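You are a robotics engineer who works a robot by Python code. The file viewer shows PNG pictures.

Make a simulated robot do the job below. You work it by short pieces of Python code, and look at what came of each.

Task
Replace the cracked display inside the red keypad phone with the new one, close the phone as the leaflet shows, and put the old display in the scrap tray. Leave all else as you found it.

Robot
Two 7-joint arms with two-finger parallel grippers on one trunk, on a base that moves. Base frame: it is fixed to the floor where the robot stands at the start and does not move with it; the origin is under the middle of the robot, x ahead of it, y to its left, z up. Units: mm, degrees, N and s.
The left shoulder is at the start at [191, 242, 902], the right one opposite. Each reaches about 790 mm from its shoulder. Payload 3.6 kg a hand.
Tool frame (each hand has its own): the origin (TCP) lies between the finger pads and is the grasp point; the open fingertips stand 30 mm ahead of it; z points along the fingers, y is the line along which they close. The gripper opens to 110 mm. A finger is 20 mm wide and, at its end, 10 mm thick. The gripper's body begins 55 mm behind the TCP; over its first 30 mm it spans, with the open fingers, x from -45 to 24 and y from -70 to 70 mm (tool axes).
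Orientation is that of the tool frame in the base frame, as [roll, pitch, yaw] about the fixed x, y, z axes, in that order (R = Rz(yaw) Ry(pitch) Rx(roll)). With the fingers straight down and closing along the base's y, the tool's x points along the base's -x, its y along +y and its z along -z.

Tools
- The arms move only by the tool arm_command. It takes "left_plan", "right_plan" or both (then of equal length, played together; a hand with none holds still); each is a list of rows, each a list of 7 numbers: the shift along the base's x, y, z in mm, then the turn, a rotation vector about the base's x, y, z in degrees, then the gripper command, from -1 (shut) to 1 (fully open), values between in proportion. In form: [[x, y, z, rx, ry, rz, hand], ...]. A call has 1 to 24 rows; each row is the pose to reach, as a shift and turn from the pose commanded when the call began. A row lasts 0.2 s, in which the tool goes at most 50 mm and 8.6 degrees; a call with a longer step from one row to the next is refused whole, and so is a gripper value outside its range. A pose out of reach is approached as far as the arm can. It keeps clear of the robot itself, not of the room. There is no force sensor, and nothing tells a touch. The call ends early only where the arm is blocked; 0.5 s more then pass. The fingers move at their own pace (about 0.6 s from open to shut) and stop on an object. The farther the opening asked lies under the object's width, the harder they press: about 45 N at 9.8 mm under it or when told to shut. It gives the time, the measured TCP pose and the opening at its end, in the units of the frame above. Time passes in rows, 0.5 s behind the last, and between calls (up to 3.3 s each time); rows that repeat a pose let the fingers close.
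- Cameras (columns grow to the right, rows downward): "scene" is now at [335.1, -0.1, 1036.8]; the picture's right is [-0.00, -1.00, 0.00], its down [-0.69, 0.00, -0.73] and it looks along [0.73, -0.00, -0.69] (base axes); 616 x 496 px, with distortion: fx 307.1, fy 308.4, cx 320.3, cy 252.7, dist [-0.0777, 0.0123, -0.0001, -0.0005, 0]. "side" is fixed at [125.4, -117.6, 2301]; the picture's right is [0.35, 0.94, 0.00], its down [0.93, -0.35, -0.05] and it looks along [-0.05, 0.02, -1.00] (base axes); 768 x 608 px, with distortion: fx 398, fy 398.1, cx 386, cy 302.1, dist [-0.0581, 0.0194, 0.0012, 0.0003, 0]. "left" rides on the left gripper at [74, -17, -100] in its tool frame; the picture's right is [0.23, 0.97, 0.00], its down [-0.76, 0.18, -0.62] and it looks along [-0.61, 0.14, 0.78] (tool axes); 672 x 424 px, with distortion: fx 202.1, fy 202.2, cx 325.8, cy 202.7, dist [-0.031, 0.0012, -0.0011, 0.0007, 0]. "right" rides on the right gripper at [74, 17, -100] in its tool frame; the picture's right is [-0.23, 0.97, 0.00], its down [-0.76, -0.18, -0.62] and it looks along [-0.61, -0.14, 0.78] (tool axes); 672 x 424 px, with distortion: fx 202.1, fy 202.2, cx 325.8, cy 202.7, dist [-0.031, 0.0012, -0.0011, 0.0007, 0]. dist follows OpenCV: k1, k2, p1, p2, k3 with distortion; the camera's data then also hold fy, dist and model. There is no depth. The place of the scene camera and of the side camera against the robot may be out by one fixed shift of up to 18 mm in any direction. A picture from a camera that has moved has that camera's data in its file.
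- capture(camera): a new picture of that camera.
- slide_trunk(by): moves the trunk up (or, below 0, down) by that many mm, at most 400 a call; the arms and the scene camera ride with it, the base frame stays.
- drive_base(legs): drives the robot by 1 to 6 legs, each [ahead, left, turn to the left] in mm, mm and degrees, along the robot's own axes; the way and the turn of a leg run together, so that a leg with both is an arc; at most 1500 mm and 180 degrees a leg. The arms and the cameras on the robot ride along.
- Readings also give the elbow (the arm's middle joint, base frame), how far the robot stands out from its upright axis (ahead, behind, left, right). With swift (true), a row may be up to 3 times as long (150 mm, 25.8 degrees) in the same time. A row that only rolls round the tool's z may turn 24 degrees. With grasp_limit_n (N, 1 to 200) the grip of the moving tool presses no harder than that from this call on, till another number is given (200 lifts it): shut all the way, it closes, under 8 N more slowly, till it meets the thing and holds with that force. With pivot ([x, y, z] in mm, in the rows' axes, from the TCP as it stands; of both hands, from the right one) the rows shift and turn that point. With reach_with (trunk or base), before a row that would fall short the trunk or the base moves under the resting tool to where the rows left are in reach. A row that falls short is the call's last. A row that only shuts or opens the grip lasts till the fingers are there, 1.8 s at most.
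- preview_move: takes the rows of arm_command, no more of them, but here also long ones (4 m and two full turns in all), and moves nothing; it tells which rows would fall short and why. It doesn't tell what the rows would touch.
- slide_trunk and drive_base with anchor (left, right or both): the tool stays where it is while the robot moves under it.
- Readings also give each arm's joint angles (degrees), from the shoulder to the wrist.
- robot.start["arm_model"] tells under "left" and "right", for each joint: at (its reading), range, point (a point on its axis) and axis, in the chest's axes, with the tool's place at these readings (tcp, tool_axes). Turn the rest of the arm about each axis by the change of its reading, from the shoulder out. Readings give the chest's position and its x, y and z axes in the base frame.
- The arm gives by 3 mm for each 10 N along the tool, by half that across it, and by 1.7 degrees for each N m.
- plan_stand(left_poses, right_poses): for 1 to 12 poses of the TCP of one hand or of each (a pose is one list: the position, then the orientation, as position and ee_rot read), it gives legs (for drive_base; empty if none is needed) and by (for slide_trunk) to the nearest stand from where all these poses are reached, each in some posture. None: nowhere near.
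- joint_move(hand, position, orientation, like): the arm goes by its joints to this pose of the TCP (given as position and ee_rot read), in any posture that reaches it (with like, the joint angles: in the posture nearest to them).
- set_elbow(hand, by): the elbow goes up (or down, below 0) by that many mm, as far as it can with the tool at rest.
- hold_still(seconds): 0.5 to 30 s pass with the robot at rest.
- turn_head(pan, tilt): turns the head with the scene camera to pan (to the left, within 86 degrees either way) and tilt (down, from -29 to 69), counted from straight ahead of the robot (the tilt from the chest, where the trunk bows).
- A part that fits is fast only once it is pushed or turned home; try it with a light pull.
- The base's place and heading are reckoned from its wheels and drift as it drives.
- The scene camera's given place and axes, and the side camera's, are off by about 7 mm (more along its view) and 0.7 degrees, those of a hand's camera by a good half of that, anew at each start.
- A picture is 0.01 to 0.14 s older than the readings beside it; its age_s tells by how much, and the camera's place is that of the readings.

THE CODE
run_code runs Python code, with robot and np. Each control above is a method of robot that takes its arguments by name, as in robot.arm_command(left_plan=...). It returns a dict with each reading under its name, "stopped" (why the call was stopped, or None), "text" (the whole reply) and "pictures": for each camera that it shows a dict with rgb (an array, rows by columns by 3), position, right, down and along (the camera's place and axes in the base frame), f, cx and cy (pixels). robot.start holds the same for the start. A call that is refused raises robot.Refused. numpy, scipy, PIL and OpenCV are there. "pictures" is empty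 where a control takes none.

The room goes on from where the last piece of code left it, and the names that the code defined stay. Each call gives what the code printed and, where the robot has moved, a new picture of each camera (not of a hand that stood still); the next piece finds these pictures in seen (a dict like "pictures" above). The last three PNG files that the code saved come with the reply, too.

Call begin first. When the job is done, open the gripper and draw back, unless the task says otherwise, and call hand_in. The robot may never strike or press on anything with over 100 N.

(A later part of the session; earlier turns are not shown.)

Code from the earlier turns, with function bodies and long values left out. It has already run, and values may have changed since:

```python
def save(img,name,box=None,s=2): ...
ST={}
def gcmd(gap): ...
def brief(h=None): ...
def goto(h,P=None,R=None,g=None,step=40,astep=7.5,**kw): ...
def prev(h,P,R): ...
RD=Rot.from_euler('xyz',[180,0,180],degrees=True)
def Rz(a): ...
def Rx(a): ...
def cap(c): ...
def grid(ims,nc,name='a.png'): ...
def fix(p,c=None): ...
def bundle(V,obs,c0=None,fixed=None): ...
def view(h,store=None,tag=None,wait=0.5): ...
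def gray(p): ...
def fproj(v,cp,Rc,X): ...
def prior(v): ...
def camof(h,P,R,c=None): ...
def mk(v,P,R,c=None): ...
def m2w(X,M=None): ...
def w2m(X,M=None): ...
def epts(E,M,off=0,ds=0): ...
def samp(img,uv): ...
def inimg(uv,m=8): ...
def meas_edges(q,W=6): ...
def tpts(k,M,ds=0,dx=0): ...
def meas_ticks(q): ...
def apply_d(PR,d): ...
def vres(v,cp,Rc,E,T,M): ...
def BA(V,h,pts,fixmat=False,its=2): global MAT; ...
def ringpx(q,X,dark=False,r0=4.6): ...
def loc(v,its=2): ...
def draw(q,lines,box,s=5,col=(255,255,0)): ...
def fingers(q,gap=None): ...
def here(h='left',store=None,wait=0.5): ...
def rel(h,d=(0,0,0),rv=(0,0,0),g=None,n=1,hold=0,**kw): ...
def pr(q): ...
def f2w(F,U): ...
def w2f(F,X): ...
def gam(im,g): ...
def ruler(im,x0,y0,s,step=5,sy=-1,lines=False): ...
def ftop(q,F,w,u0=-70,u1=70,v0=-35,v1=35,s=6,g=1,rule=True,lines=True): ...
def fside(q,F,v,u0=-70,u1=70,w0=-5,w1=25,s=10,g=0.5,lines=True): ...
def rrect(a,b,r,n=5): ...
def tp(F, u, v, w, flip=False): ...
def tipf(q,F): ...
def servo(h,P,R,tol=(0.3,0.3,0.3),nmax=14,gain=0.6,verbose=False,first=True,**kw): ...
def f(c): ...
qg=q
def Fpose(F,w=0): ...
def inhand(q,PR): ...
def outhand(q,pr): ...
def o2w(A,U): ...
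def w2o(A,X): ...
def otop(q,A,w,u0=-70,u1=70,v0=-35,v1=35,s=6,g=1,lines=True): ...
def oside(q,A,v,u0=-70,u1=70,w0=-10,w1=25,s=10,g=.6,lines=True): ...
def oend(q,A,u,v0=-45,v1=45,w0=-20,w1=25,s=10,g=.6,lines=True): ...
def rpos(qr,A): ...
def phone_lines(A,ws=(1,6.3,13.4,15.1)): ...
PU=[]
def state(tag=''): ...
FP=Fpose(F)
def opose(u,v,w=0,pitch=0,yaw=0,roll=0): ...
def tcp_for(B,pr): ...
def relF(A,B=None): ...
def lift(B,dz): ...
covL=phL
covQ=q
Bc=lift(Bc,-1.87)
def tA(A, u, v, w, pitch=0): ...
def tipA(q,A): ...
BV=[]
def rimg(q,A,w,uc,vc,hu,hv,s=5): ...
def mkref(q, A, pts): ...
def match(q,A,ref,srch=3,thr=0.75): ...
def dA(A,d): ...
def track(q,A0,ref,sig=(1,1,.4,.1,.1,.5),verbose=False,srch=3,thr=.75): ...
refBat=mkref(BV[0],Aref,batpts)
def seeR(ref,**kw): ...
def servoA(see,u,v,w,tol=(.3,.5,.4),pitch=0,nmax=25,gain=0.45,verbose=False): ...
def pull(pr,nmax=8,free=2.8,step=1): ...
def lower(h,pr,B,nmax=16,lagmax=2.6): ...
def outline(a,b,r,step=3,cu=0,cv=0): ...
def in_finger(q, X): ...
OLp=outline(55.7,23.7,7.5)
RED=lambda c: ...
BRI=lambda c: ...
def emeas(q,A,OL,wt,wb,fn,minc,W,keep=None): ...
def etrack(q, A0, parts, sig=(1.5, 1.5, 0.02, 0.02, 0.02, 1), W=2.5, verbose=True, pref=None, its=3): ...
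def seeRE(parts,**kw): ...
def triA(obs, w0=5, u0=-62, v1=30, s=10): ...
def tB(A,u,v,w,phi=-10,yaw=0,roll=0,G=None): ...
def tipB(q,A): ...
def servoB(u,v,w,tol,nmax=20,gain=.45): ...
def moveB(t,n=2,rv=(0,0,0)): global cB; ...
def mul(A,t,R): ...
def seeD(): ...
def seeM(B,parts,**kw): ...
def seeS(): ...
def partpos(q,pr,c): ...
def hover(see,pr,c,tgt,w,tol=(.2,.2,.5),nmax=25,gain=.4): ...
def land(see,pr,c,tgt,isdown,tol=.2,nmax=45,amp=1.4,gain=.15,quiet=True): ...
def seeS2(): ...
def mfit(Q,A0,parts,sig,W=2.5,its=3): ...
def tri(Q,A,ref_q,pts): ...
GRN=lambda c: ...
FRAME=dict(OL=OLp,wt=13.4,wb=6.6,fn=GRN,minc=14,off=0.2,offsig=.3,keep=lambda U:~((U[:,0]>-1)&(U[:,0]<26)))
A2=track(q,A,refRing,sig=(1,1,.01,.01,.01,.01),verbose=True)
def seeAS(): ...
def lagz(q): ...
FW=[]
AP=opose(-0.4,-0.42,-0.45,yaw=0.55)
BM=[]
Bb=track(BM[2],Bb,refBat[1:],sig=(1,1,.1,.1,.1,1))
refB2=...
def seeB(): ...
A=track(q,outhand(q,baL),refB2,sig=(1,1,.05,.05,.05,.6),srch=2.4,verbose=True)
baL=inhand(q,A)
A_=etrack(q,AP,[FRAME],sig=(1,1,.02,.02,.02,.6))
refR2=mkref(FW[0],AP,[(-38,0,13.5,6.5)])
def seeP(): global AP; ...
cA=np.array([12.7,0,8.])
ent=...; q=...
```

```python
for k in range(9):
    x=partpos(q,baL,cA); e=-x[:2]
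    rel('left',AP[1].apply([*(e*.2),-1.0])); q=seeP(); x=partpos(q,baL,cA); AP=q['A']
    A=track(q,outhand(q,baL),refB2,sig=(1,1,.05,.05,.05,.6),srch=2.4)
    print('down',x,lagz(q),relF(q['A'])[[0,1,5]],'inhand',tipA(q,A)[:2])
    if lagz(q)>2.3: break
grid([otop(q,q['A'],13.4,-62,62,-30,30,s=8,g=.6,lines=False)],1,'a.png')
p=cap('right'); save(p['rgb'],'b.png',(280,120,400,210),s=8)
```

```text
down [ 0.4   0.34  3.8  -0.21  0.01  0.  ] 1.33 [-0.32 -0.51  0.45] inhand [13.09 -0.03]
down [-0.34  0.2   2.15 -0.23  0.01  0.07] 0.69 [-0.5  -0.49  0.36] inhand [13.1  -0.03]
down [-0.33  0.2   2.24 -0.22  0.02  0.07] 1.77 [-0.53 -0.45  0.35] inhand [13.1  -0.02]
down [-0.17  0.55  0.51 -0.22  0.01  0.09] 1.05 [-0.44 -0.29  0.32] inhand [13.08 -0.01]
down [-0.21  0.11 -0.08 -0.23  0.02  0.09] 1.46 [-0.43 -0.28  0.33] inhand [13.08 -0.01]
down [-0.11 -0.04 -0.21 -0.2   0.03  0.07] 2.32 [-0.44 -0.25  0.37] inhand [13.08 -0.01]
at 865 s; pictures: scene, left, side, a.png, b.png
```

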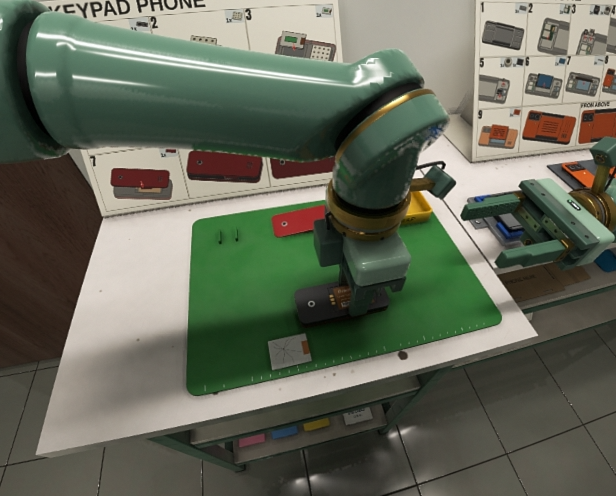

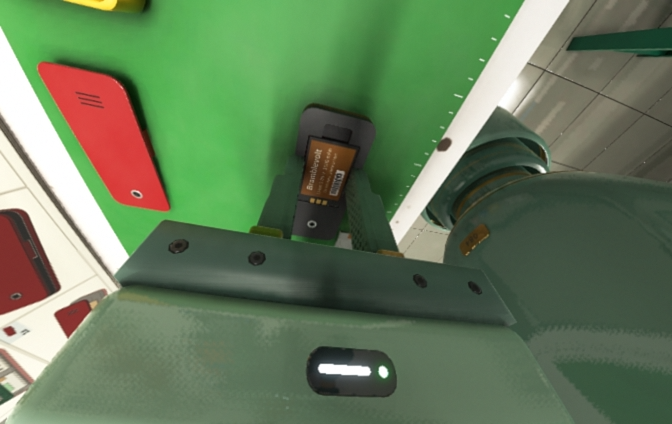

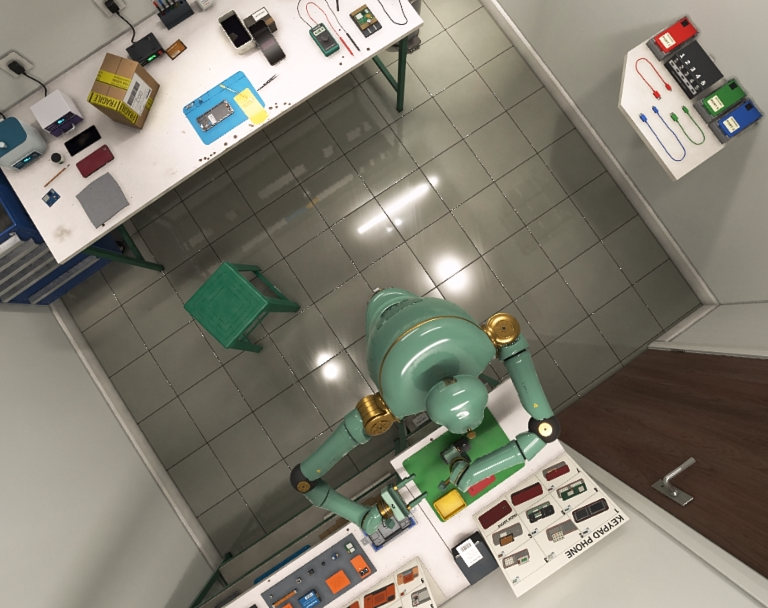

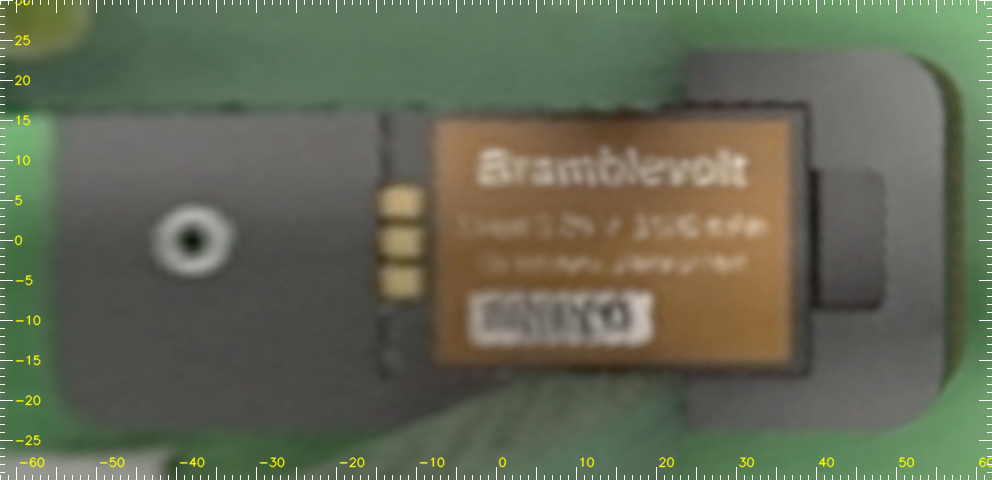

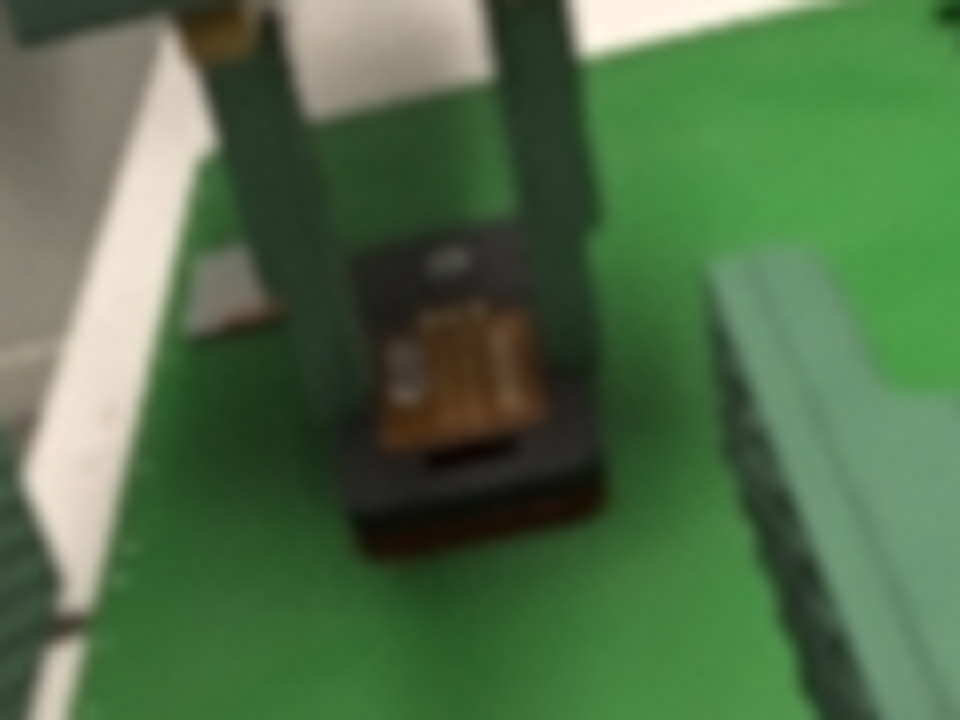

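```python
rel('left',[0,0,-2.0],n=2); q=seeP(); print(partpos(q,baL,cA),lagz(q))
rel('left',[0,0,3.0],n=2); q=seeP(); print(partpos(q,baL,cA),lagz(q))
rel('left',g=gcmd(43),hold=3)
rel('left',[0,0,8],n=4); rel('left',[0,0,14],n=2)
BW=[]
for (u,v,w) in [(14.7,-0.5,30),(-20,0,40),(-40,-1,44.5)]:
    goto('left',*tA(AP,u,v,w),g=gcmd(70),step=20); q=here(store=BW)
AP=mfit(BW,AP,[FRAME],(1,1,.3,.2,.2,1))
for q in BW: print('battery rel frame',relF(track(q,AP,refB2,sig=(1,1,.05,.05,.05,.6),srch=2.4),AP))
tri(BW,AP,BW[1],[(3,8,13.4,4.5),(25,8,13.4,5),(4,-8,13.4,4.5),(17,-7,13.4,4.5),(-38,0,13.4,6)])
grid([otop(BW[2],AP,13.4,-62,62,-30,30,s=8,g=.6,lines=False),otop(BV[0],BV[0]['A'],13.4,-62,62,-30,30,s=8,g=.6,lines=False)],1,'a.png')
```

```text
[-0.04 -0.03 -0.16 -0.15  0.03  0.09] 4.38
[ 0.21  0.56  0.21 -0.19  0.01  0.13] 1.75
   mfit [-0.66 -0.33 -0.6  -0.02 -0.05  0.42] off [0.3] n 183 mad 0.07
battery rel frame [ 0.3   0.5   0.   -0.    0.    0.23]
battery rel frame [ 0.25  0.46  0.   -0.    0.    0.07]
battery rel frame [ 0.2   0.37  0.   -0.   -0.    0.16]
[ 3.   8.  13.4] 3 dh -0.31 res 0.03
[25.   8.  13.4] 3 dh -0.44 res 0.02
[ 4.  -8.  13.4] 3 dh -0.04 res 0.02
[17.  -7.  13.4] 3 dh -0.44 res 0.03
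[-38.    0.   13.4] 3 dh 0.1 res 0.04
at 874 s; pictures: scene, left, side, a.png
```

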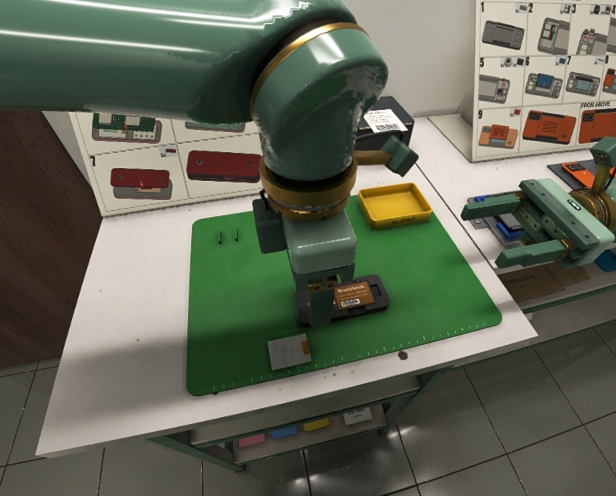

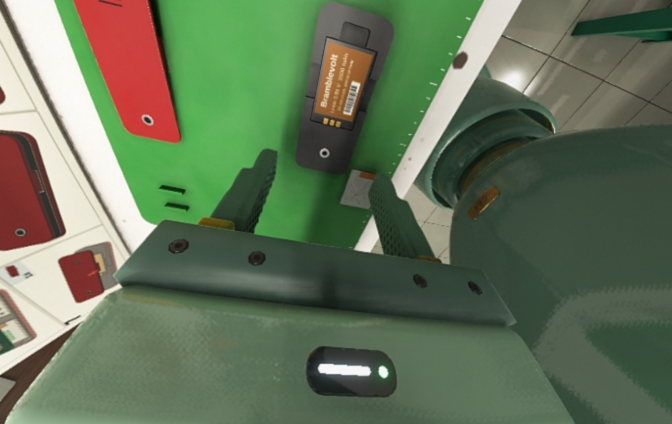

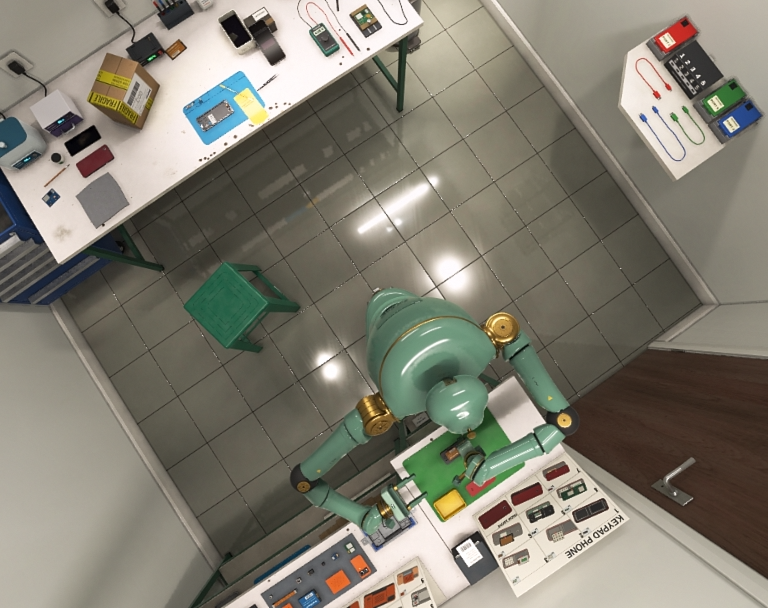

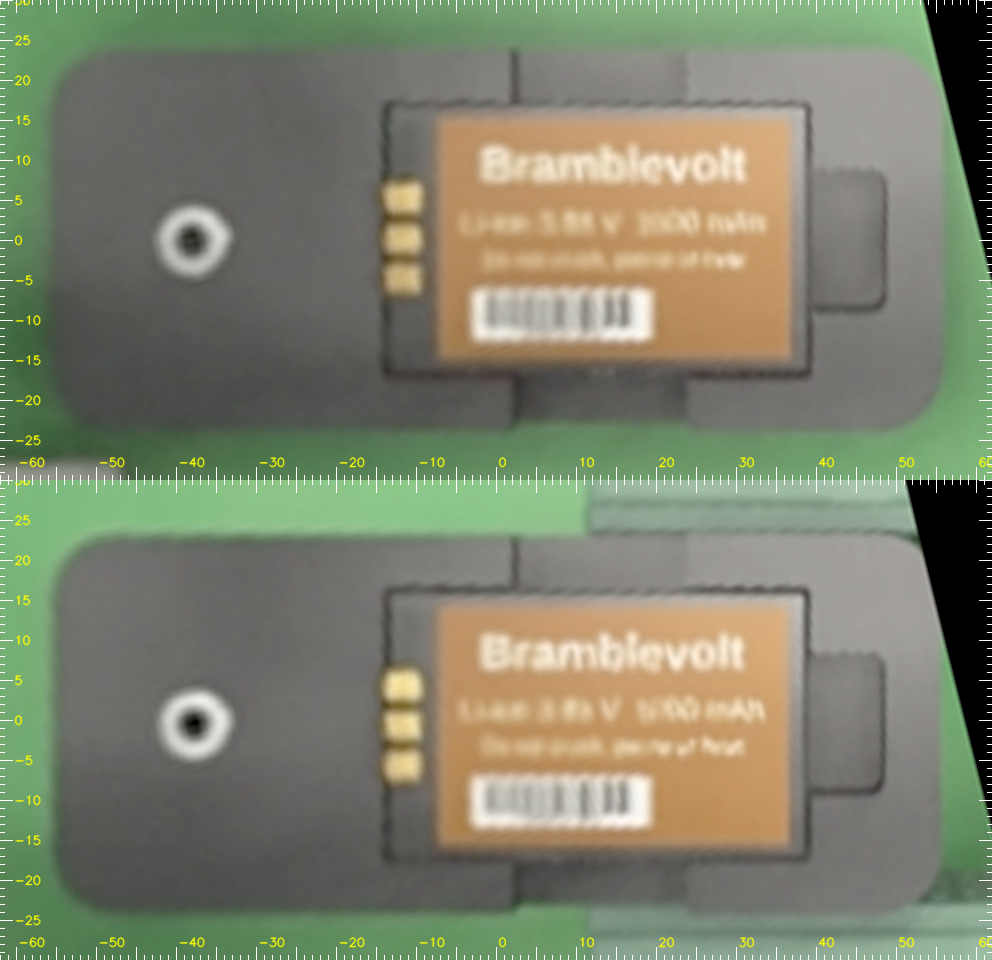

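```python
print(relF(Bc)); print('covL tip',tipA({'T':(np.zeros(3),RD)},outhand({'T':(np.zeros(3),RD)},covL)))
COVER=dict(OL=OLp,wt=15.0,wb=13.4,fn=RED,minc=40,off=0.4,offsig=.3,keep=lambda U:~((U[:,0]>0)&(U[:,0]<26)))
CM=[]
goto('left',*tA(FP,-20,40,50),step=30)
for (u,v,w) in [(-35,120,45),(-5,125,42),(-20,148,42),(5,148,30)]:
    P,R=tA(FP,u,v,w); 
    goto('left',P,R,g=gcmd(70),step=25); q=here(store=CM); print(tipA(q,FP),q['n'])
B_=mfit(CM,Bc,[COVER],(3,3,1,1,1,2),W=4)
B_=mfit(CM,B_,[COVER],(3,3,1,1,1,2))
grid([otop(z,B_,15.2,-62,62,-30,30,s=8,g=.8,lines=False) for z in CM[1:3]],1,'a.png')
```

```text
[ -9.92 150.31  -8.75  -0.16  -4.57   0.25]
covL tip [12.99  0.04 10.62 -0.15  0.17  0.07]
[-33.48 120.13  44.81  -0.15   0.3   -0.02] (64, 24)
[ -3.39 124.58  42.66  -0.13   0.3    0.03] (60, 20)
[-19.05 147.32  43.34  -0.15   0.31   0.02] (65, 19)
[  6.41 148.27  32.67  -0.17   0.32   0.  ] (55, 13)
   mfit [ -9.67 150.04  -8.8    0.52  -3.84   0.2 ] off [0.21] n 253 mad 0.09
   mfit [ -9.68 150.05  -8.81   0.58  -3.83   0.2 ] off [0.22] n 253 mad 0.09
at 881 s; pictures: scene, left, side, a.png
```

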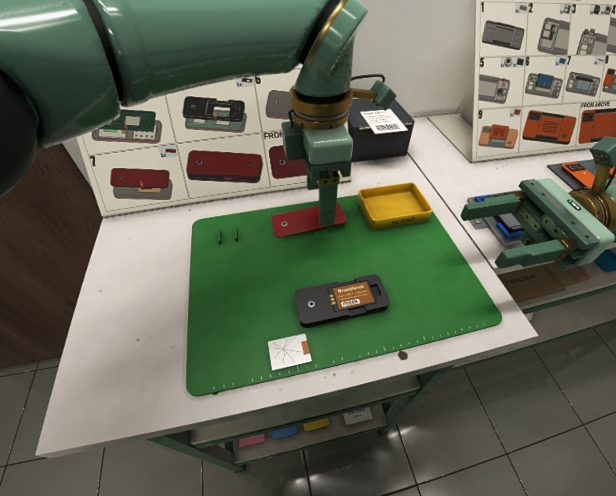

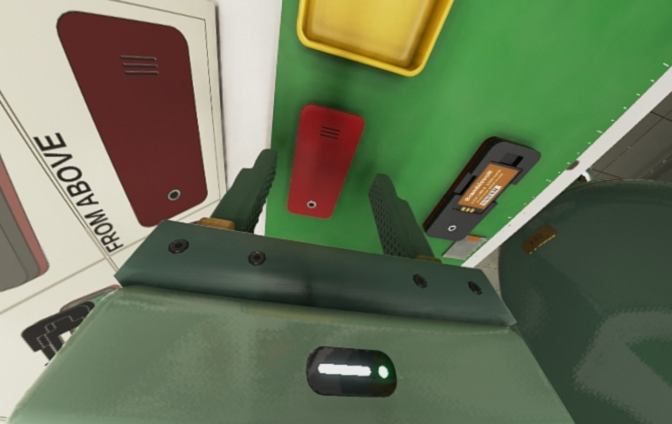

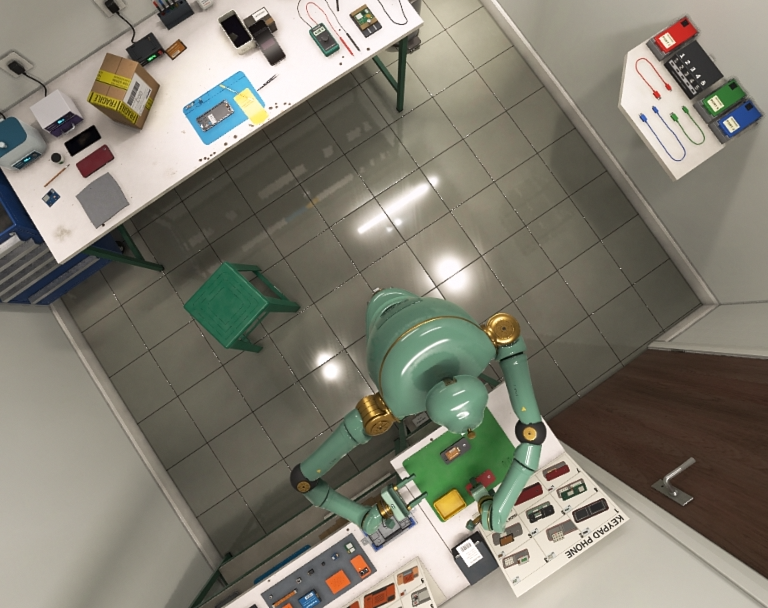

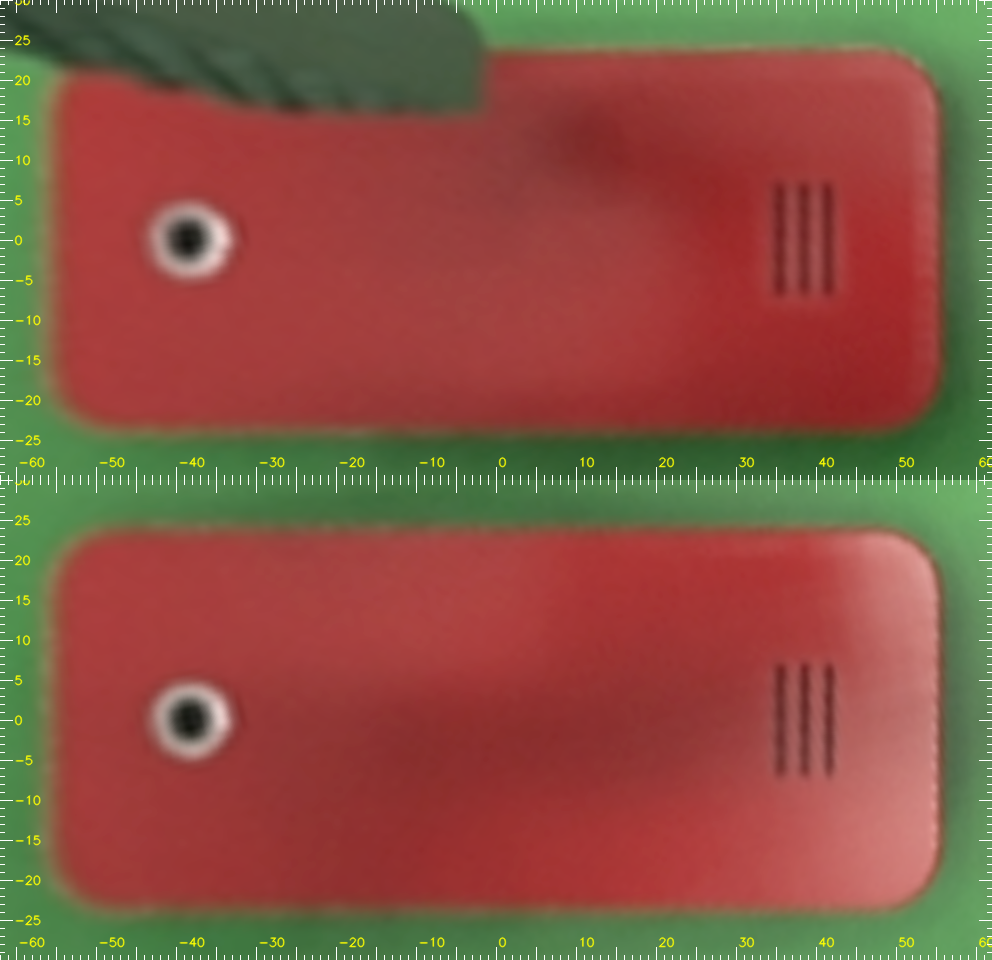

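```python
B0=mfit(CM,opose(-9.7,150.05,-8.8,pitch=-4,yaw=.2),[COVER],(3,3,1,.02,1,2))
tri(CM,B0,CM[2],[(-38.2,0,15.2,6.5),(38.5,0,15.2,9)])
tri(CM,B0,CM[1],[(-38.2,0,15.2,6.5),(38.5,0,15.2,9)])
p=here('right'); 
grid([oside(CM[0],B0,-23.7,-62,62,0,22,s=9,lines=False),oside(q,B0,-23.7,-62,62,0,22,s=9,lines=False),oside(BW[0],B0,-23.7,-62,62,0,22,s=9,lines=False),oside(FW[0],B0,-23.7,-62,62,0,22,s=9,lines=False)],1,'a.png')
for z in (BW[0],FW[0]): print(w2o(B0,z['position']))
```

```text
mfit [ -9.67 149.93  -8.81   0.01  -3.82   0.19] off [0.21] n 253 mad 0.1
[-38.2   0.   15.2] 4 dh 0.46 res 0.06
[-38.2   0.   15.2] 4 dh 0.47 res 0.06
[38.5  0.  15.2] 3 dh 1.14 res 0.11
[ 109.1  -133.99  161.5 ]
[  85.5  -133.99  160.4 ]
at 881 s; pictures: scene, side, a.png
```

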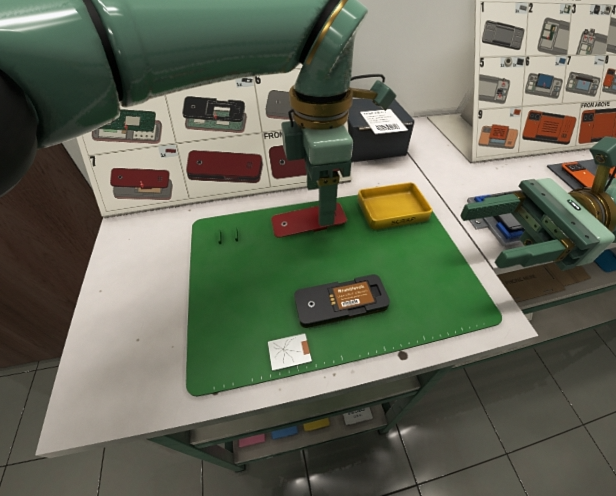

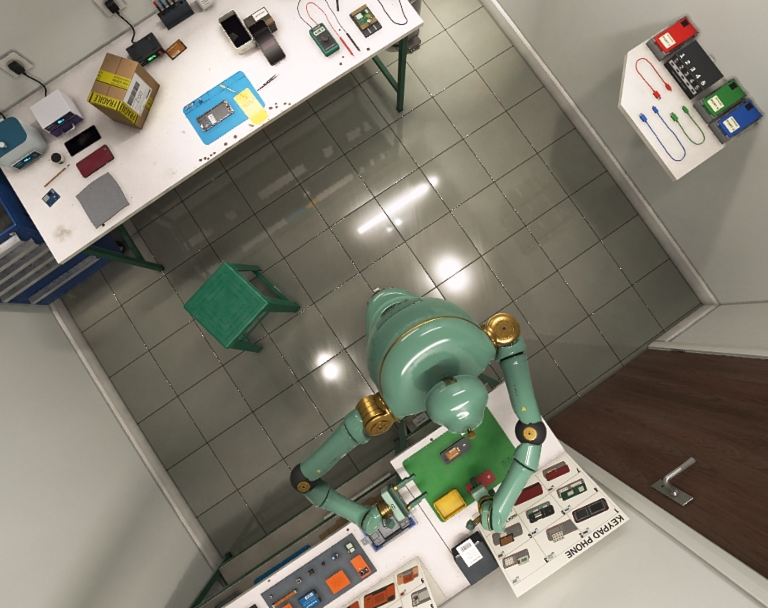

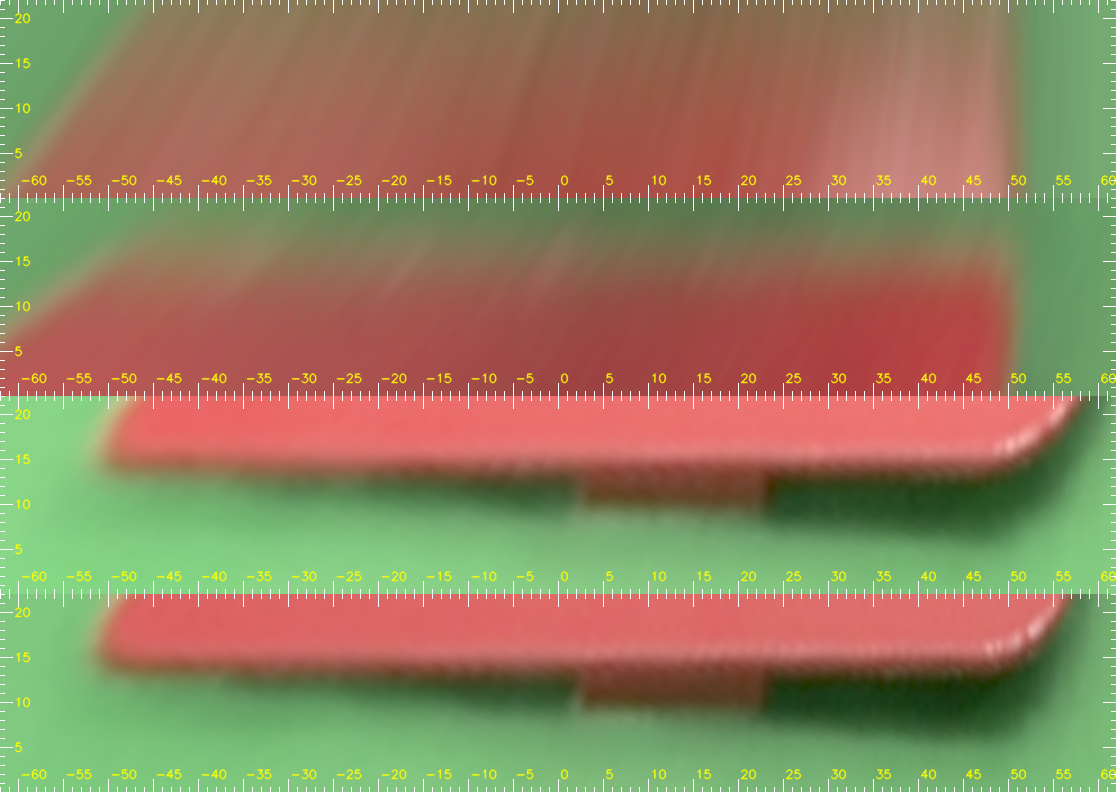

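```python
Bc=mfit(CM,opose(-9.7,150.0,-8.8,pitch=-4,yaw=.2),[COVER],(3,3,1,.02,.1,2))
refC=mkref(CM[2],Bc,[(-38.2,0,15.6,6.5),(38.5,0,15.8,9)])
def seeC():
    q=here(); q['A']=etrack(q,Bc,[COVER],sig=(1,1,.02,.02,.02,.6),verbose=False,pref=refC); return q
print(prev('left',*tA(Bc,12.8,0,10.6)))
goto('left',*tA(Bc,12.8,0,26),g=gcmd(58),step=10)
q=seeC(); print(relF(q['A']),tipA(q,q['A']))
q=servoA(seeC,12.8,0,17,tol=(.7,.7,.8))
q=servoA(seeC,12.8,0,10.8,tol=(.35,.4,.35))
print(relF(q['A'])); brief()
```

```text
mfit [ -9.63 149.93  -8.66   0.01  -3.94   0.2 ] off [0.2] n 253 mad 0.09
every row is in reach
None
[ -9.44 150.04  -8.65   0.01  -3.94   0.23] [13.94  1.09 26.77 -0.24  0.01  0.26]
servoA 2 [12.25  0.16 17.19 -0.15  0.04  0.29]
servoA 8 [12.48  0.35 10.97 -0.23  0.05  0.14]
[ -9.36 150.16  -8.64   0.    -3.95   0.33]
left [785.2, -15.9, 835.7] [179.7, -3.9, -75.7] gap 58.4 J [118.0, -9.6, -105.4, 55.1, -98.9, 93.4, -54.4] elb [578.2, 196.5, 1063.0] t 893.5
right [685.0, -237.1, 889.2] [-59.3, -89.6, -16.7] gap 64.5 J [62.7, 83.1, -64.1, 104.5, -27.7, 83.8, -133.2] elb [489.0, -551.5, 983.3] t 893.5
at 894 s; pictures: scene, left, side
```

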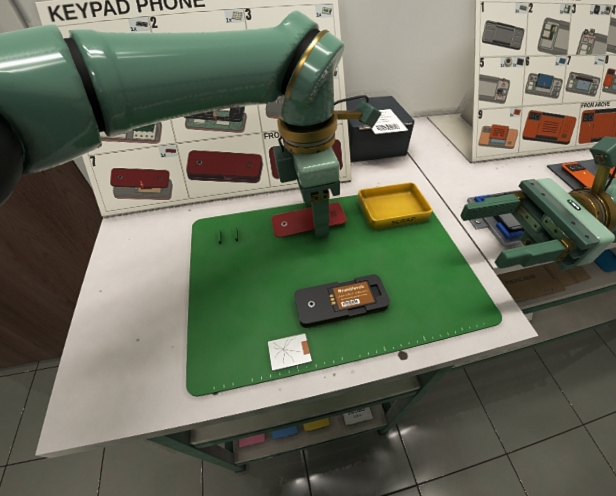

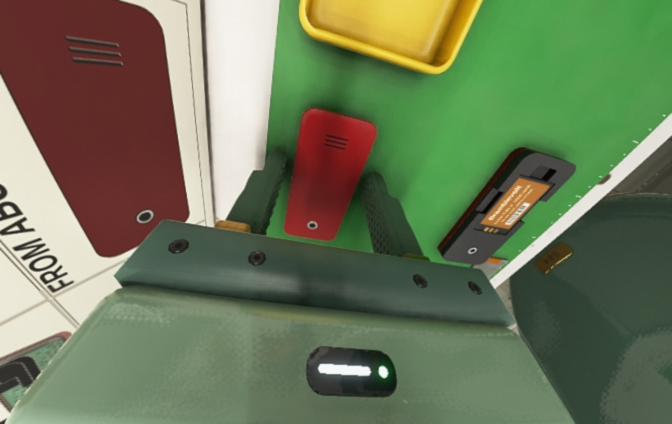

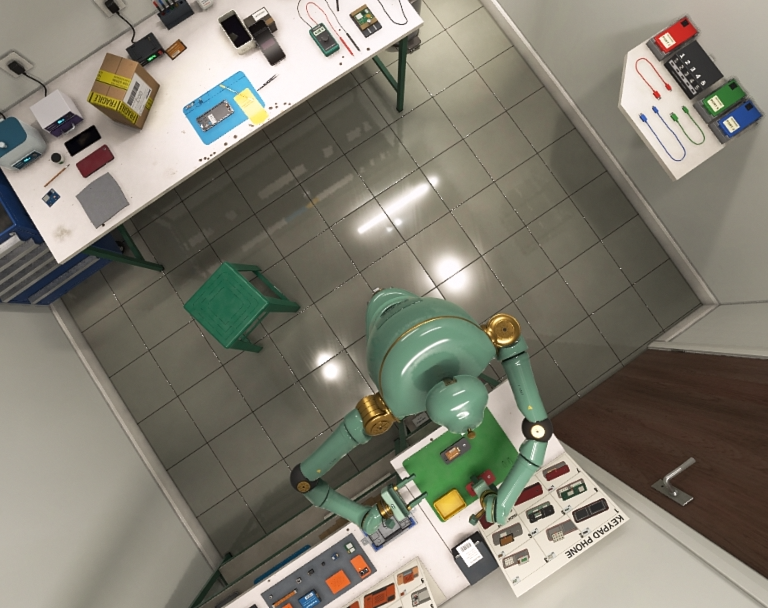

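```python
rel('left',g=gcmd(52),hold=1)
rel('left',g=-1,hold=6,grasp_limit_n=25)
q=seeC(); A=q['A']; print(relF(A),tipA(q,A),ST['left_finger_gap']); cvL=inhand(q,A)
rel('left',[0,0,8],n=4); rel('left',[0,0,22],n=3)
goto('left',*tcp_for(mul(AP,[0,70,24],Rz(0)),cvL),step=20)
q=here(); A=etrack(q,outhand(q,cvL),[COVER],sig=(1,1,.02,.02,.02,.6),pref=refC); print(tipA(q,A),relF(A,AP),ST['left_finger_gap'])
qc=q
# look for older pictures of the cover in the left hand
for n,v in list(globals().items()):
    L=v if isinstance(v,list) else [v]
    for i,z in enumerate(L):
        z=z[0] if isinstance(z,tuple) and len(z) and isinstance(z[0],dict) else z
        if isinstance(z,dict) and z.get('h')=='left' and 'gap' in z and 46<z['gap']<48.5 and 'T' in z:
            print(n,i,z['gap'],tipA(z,FP)[:3],z['rgb'][180,325])
grid([otop(q,A,15.2,-62,62,-30,30,s=8,g=.8,lines=False)],1,'a.png')
```

```text
[ -9.36 150.36  -8.64   0.    -3.94   0.44] [13.49  0.04 11.38 -0.25  0.17 -0.01] 47.1
   etrack d [-0.12 -0.09 -0.    0.   -0.   -0.1   0.13] [[0, (16, -0.02), (7, -0.01), (21, -0.02)]] pts 1
[13.61  0.15 11.38 -0.25  0.17  0.08] [ 1.74 69.01 23.59 -0.13 -0.21  0.04] 47.1
q 0 47.1 [14.11 68.99 34.4 ] [97 24 23]
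qb 0 47.3 [14.73  0.27  9.98] [71 21 20]
qg 0 47.2 [12.99 -0.56 10.62] [64 20 18]
PU 0 47.2 [ 12.68  -0.36 101.31] [86 26 24]
PU 1 47.2 [ 13.07  -1.12 103.66] [89 25 24]
covQ 0 47.2 [  2.18 150.44   4.75] [95 25 25]
frQ 0 47.3 [70.77 -0.39 97.95] [3 3 3]
qc 0 47.1 [14.11 68.99 34.4 ] [97 24 23]
at 901 s; pictures: scene, left, side, a.png
```

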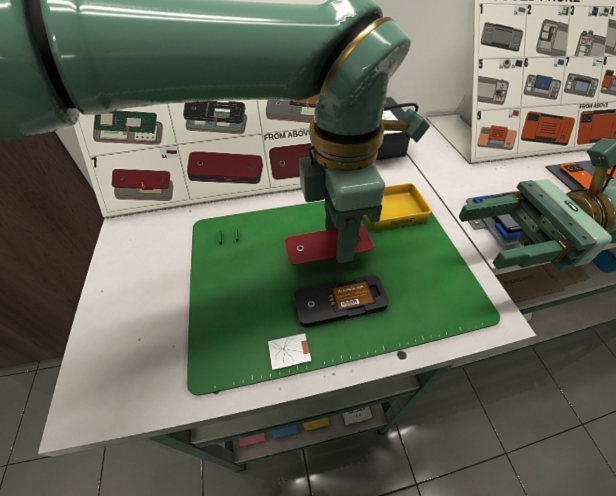

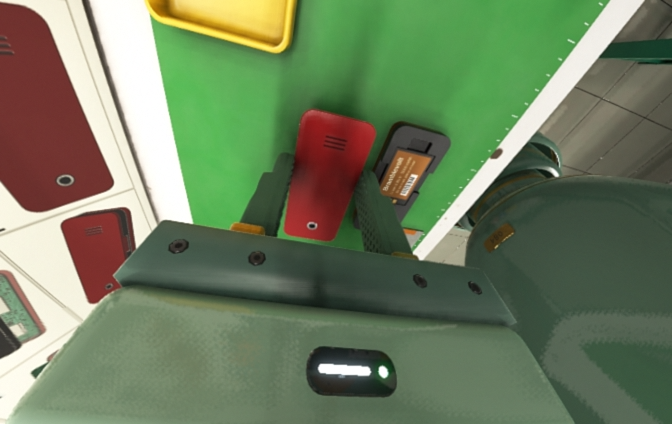

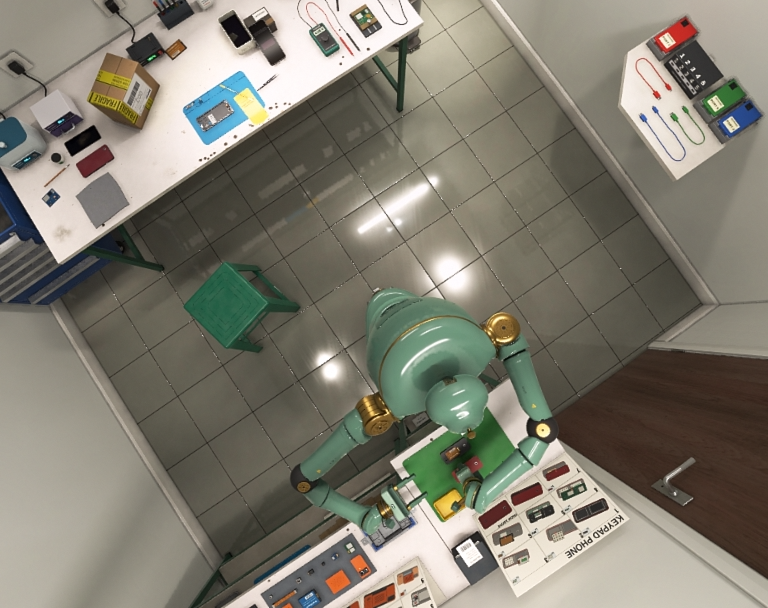

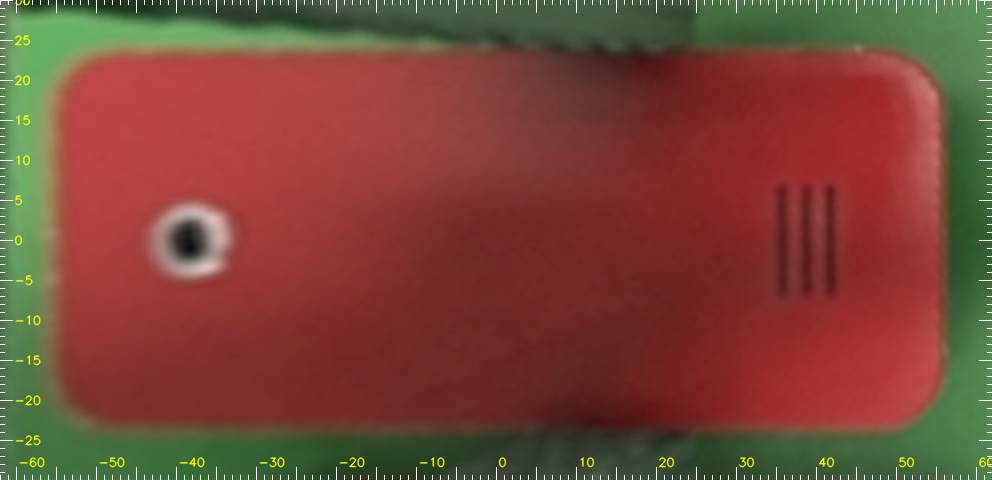

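```python
Ag=outhand(qg,covL); print(relF(Ag))
Ag2=etrack(qg,Ag,[COVER],sig=(1,1,.02,.02,.02,.6)); print(relF(Ag2,Ag))
for z in (PU[0],PU[1],covQ):
    Az=outhand(z,covL); print(relF(etrack(z,Az,[COVER],sig=(1,1,.02,.02,.02,.6),verbose=False),Az))
refG=mkref(qg,Ag,[(-38.2,0,15.4,6.5),(38.5,0,15.4,9)])
for z,Az in ((PU[0],outhand(PU[0],covL)),(covQ,outhand(covQ,covL)),(qc,A)):
    print([m[2] for m in match(z,Az,refG,2.4,.5)])
A2=track(qc,A,refG,sig=(1,1,1,.02,.02,.6),verbose=True,thr=.5); print(tipA(qc,A2))
grid([otop(qc,A2,15.2,-62,62,-30,30,s=8,g=.8,lines=False),otop(qg,Ag,15.2,-62,62,-30,30,s=8,g=.8,lines=False)],1,'a.png')
p=cap('right'); save(p['rgb'],'b.png',(300,90,460,200),s=7)
```

```text
[ 0.  -0.6  0.  -0.   0.   0. ]
   etrack d [ 0.28 -0.11 -0.   -0.    0.   -0.02  0.13] [[0, (7, -0.03), (7, -0.03), (13, -0.01)]] pts 0
[ 0.28 -0.11 -0.   -0.    0.   -0.02]
Traceback (most recent call last):
  File "code111", line 4, in <module>
    Az=outhand(z,covL); print(relF(etrack(z,Az,[COVER],sig=(1,1,.02,.02,.02,.6),verbose=False),Az))
  File "code34", line 8, in outhand
    def outhand(q,pr): P,R=q['T']; return P+R.apply(pr[0]),R*pr[1]
                           ~^^^^^
TypeError: tuple indices must be integers or slices, not str
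at 901 s; pictures: none, as the robot has not moved
```

```python
un=lambda z:z[0] if isinstance(z,tuple) else z
for z in map(un,(PU[0],PU[1],covQ)):
    Az=outhand(z,covL); print(relF(etrack(z,Az,[COVER],sig=(1,1,.02,.02,.02,.6),verbose=False),Az))
refG=mkref(qg,Ag,[(-38.2,0,15.4,6.5),(38.5,0,15.4,9)])
for z,Az in ((un(PU[0]),outhand(un(PU[0]),covL)),(un(covQ),outhand(un(covQ),covL)),(qc,A)):
    print([m[2] for m in match(z,Az,refG,2.4,.5)])
A2=track(qc,A,refG,sig=(1,1,1,.02,.02,.6),verbose=True,thr=.5); print(tipA(qc,A2))
grid([otop(qc,A2,15.2,-62,62,-30,30,s=8,g=.8,lines=False),otop(qg,Ag,15.2,-62,62,-30,30,s=8,g=.8,lines=False)],1,'a.png')
p=cap('right'); save(p['rgb'],'b.png',(300,90,460,200),s=7)
```

```text
[ 0.26 -0.1  -0.    0.    0.   -0.  ]
[ 0.41 -0.03 -0.    0.   -0.   -0.01]
[ 0.24 -0.17 -0.   -0.    0.    0.04]
[array([ 0.06, -0.06,  0.  ]), array([-0.01, -0.02,  0.  ])]
[array([-0.01, -0.11,  0.  ]), array([-0.01,  0.7 ,  0.  ])]
[array([-0.36, -0.03,  0.  ]), array([-0.24,  0.59,  0.  ])]
   track d [-0.17  0.31  0.17 -0.    0.    0.44] n 2 / 2 res 0.02 ncc [0.96 0.82]
[13.77 -0.26 11.2  -0.25  0.17 -0.36]
at 901 s; pictures: a.png, b.png
```

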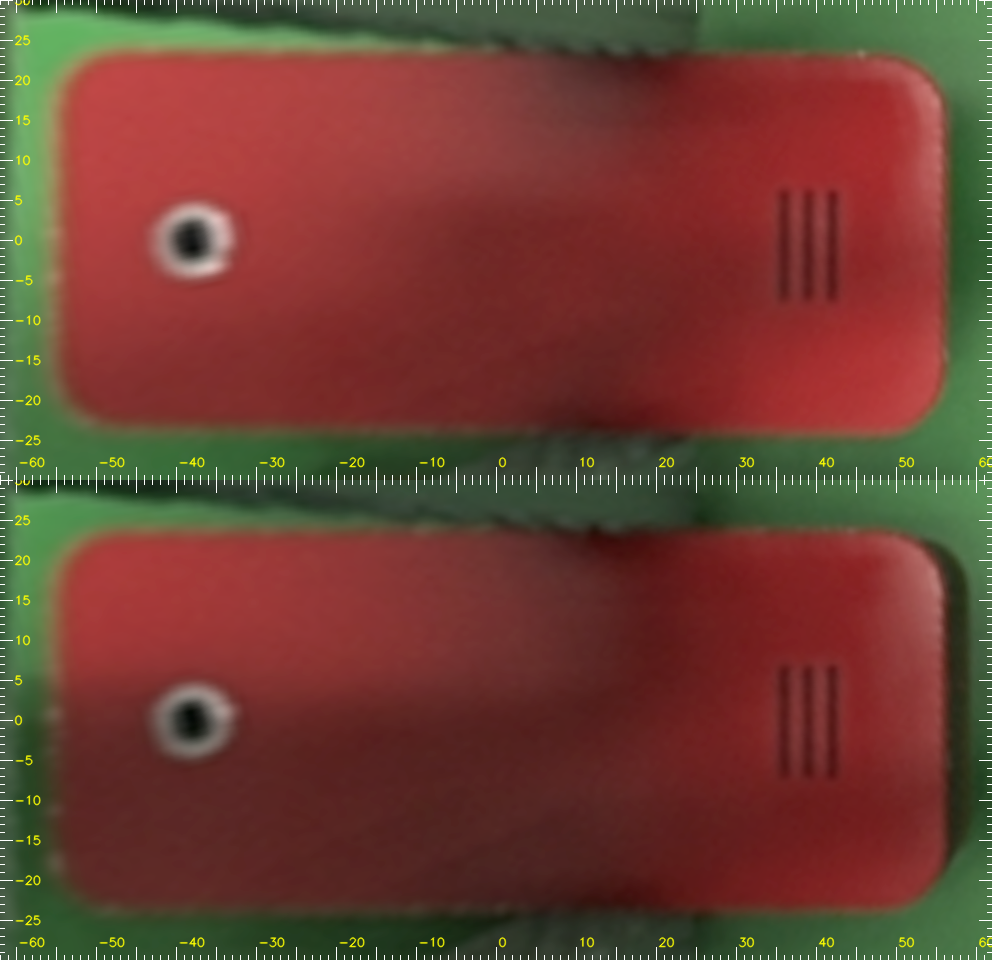

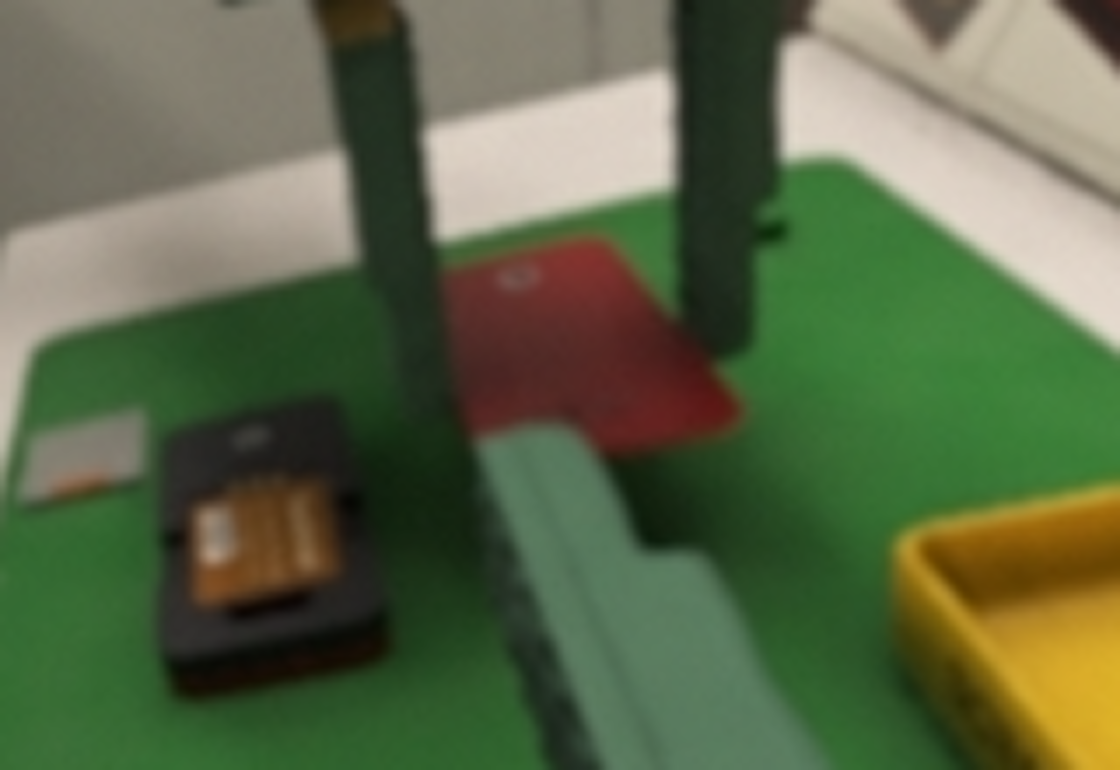

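```python
A3=dA(A,np.array([-0.2,0.03,-0.12,0,0,0])); cvL=inhand(qc,A3); print(tipA(qc,A3))
goto('left',*tcp_for(mul(AP,[0,95,30],Rz(0)),cvL),step=20)
q=here(); print('battery',relF(track(q,AP,refB2,sig=(1,1,.05,.05,.05,.6),srch=2.4,verbose=True,thr=.7),AP))
print('frame',relF(etrack(q,AP,[FRAME],sig=(1,1,.02,.02,.02,.4),pref=refR2),AP))
goto('left',*tcp_for(lift(AP,22),cvL),step=20)
goto('left',*tcp_for(lift(AP,8),cvL),step=8)
def seeAP():
    q=here(); q['A']=AP; return q
cC=np.array([12.8,0,11.])
q=hover(seeAP,cvL,cC,np.array([0,0.]),5.6,tol=(.3,.3,.6),nmax=12)
A=etrack(q,outhand(q,cvL),[COVER],sig=(1,1,.02,.02,.02,.6)); print(tipA(q,A))
p=cap('right'); save(p['rgb'],'b.png',(280,120,400,210),s=8)
```

```text
[13.81  0.12 11.5  -0.25  0.17  0.08]
   track d [ 0.33  0.6  -0.   -0.   -0.   -0.19] n 8 / 8 res 0.07 ncc [0.81 0.97 0.94 0.91 0.92 0.9  0.96 0.96]
battery [ 0.33  0.6  -0.   -0.   -0.   -0.19]
   etrack d [-0.    0.01  0.   -0.    0.    0.02  0.2 ] [[0, 0, 0, (21, 0.0)]] pts 0
frame [-0.    0.01  0.   -0.    0.    0.02]
hover 3 [-0.21  0.02  5.74 -0.12 -0.24  0.08]
   etrack d [ 0.06 -0.07 -0.    0.    0.    0.04  0.14] [[0, (7, 0.06), (7, -0.03), (7, -0.04)]] pts 0
[13.74  0.19 11.5  -0.25  0.17  0.05]
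at 908 s; pictures: scene, left, side, b.png
```

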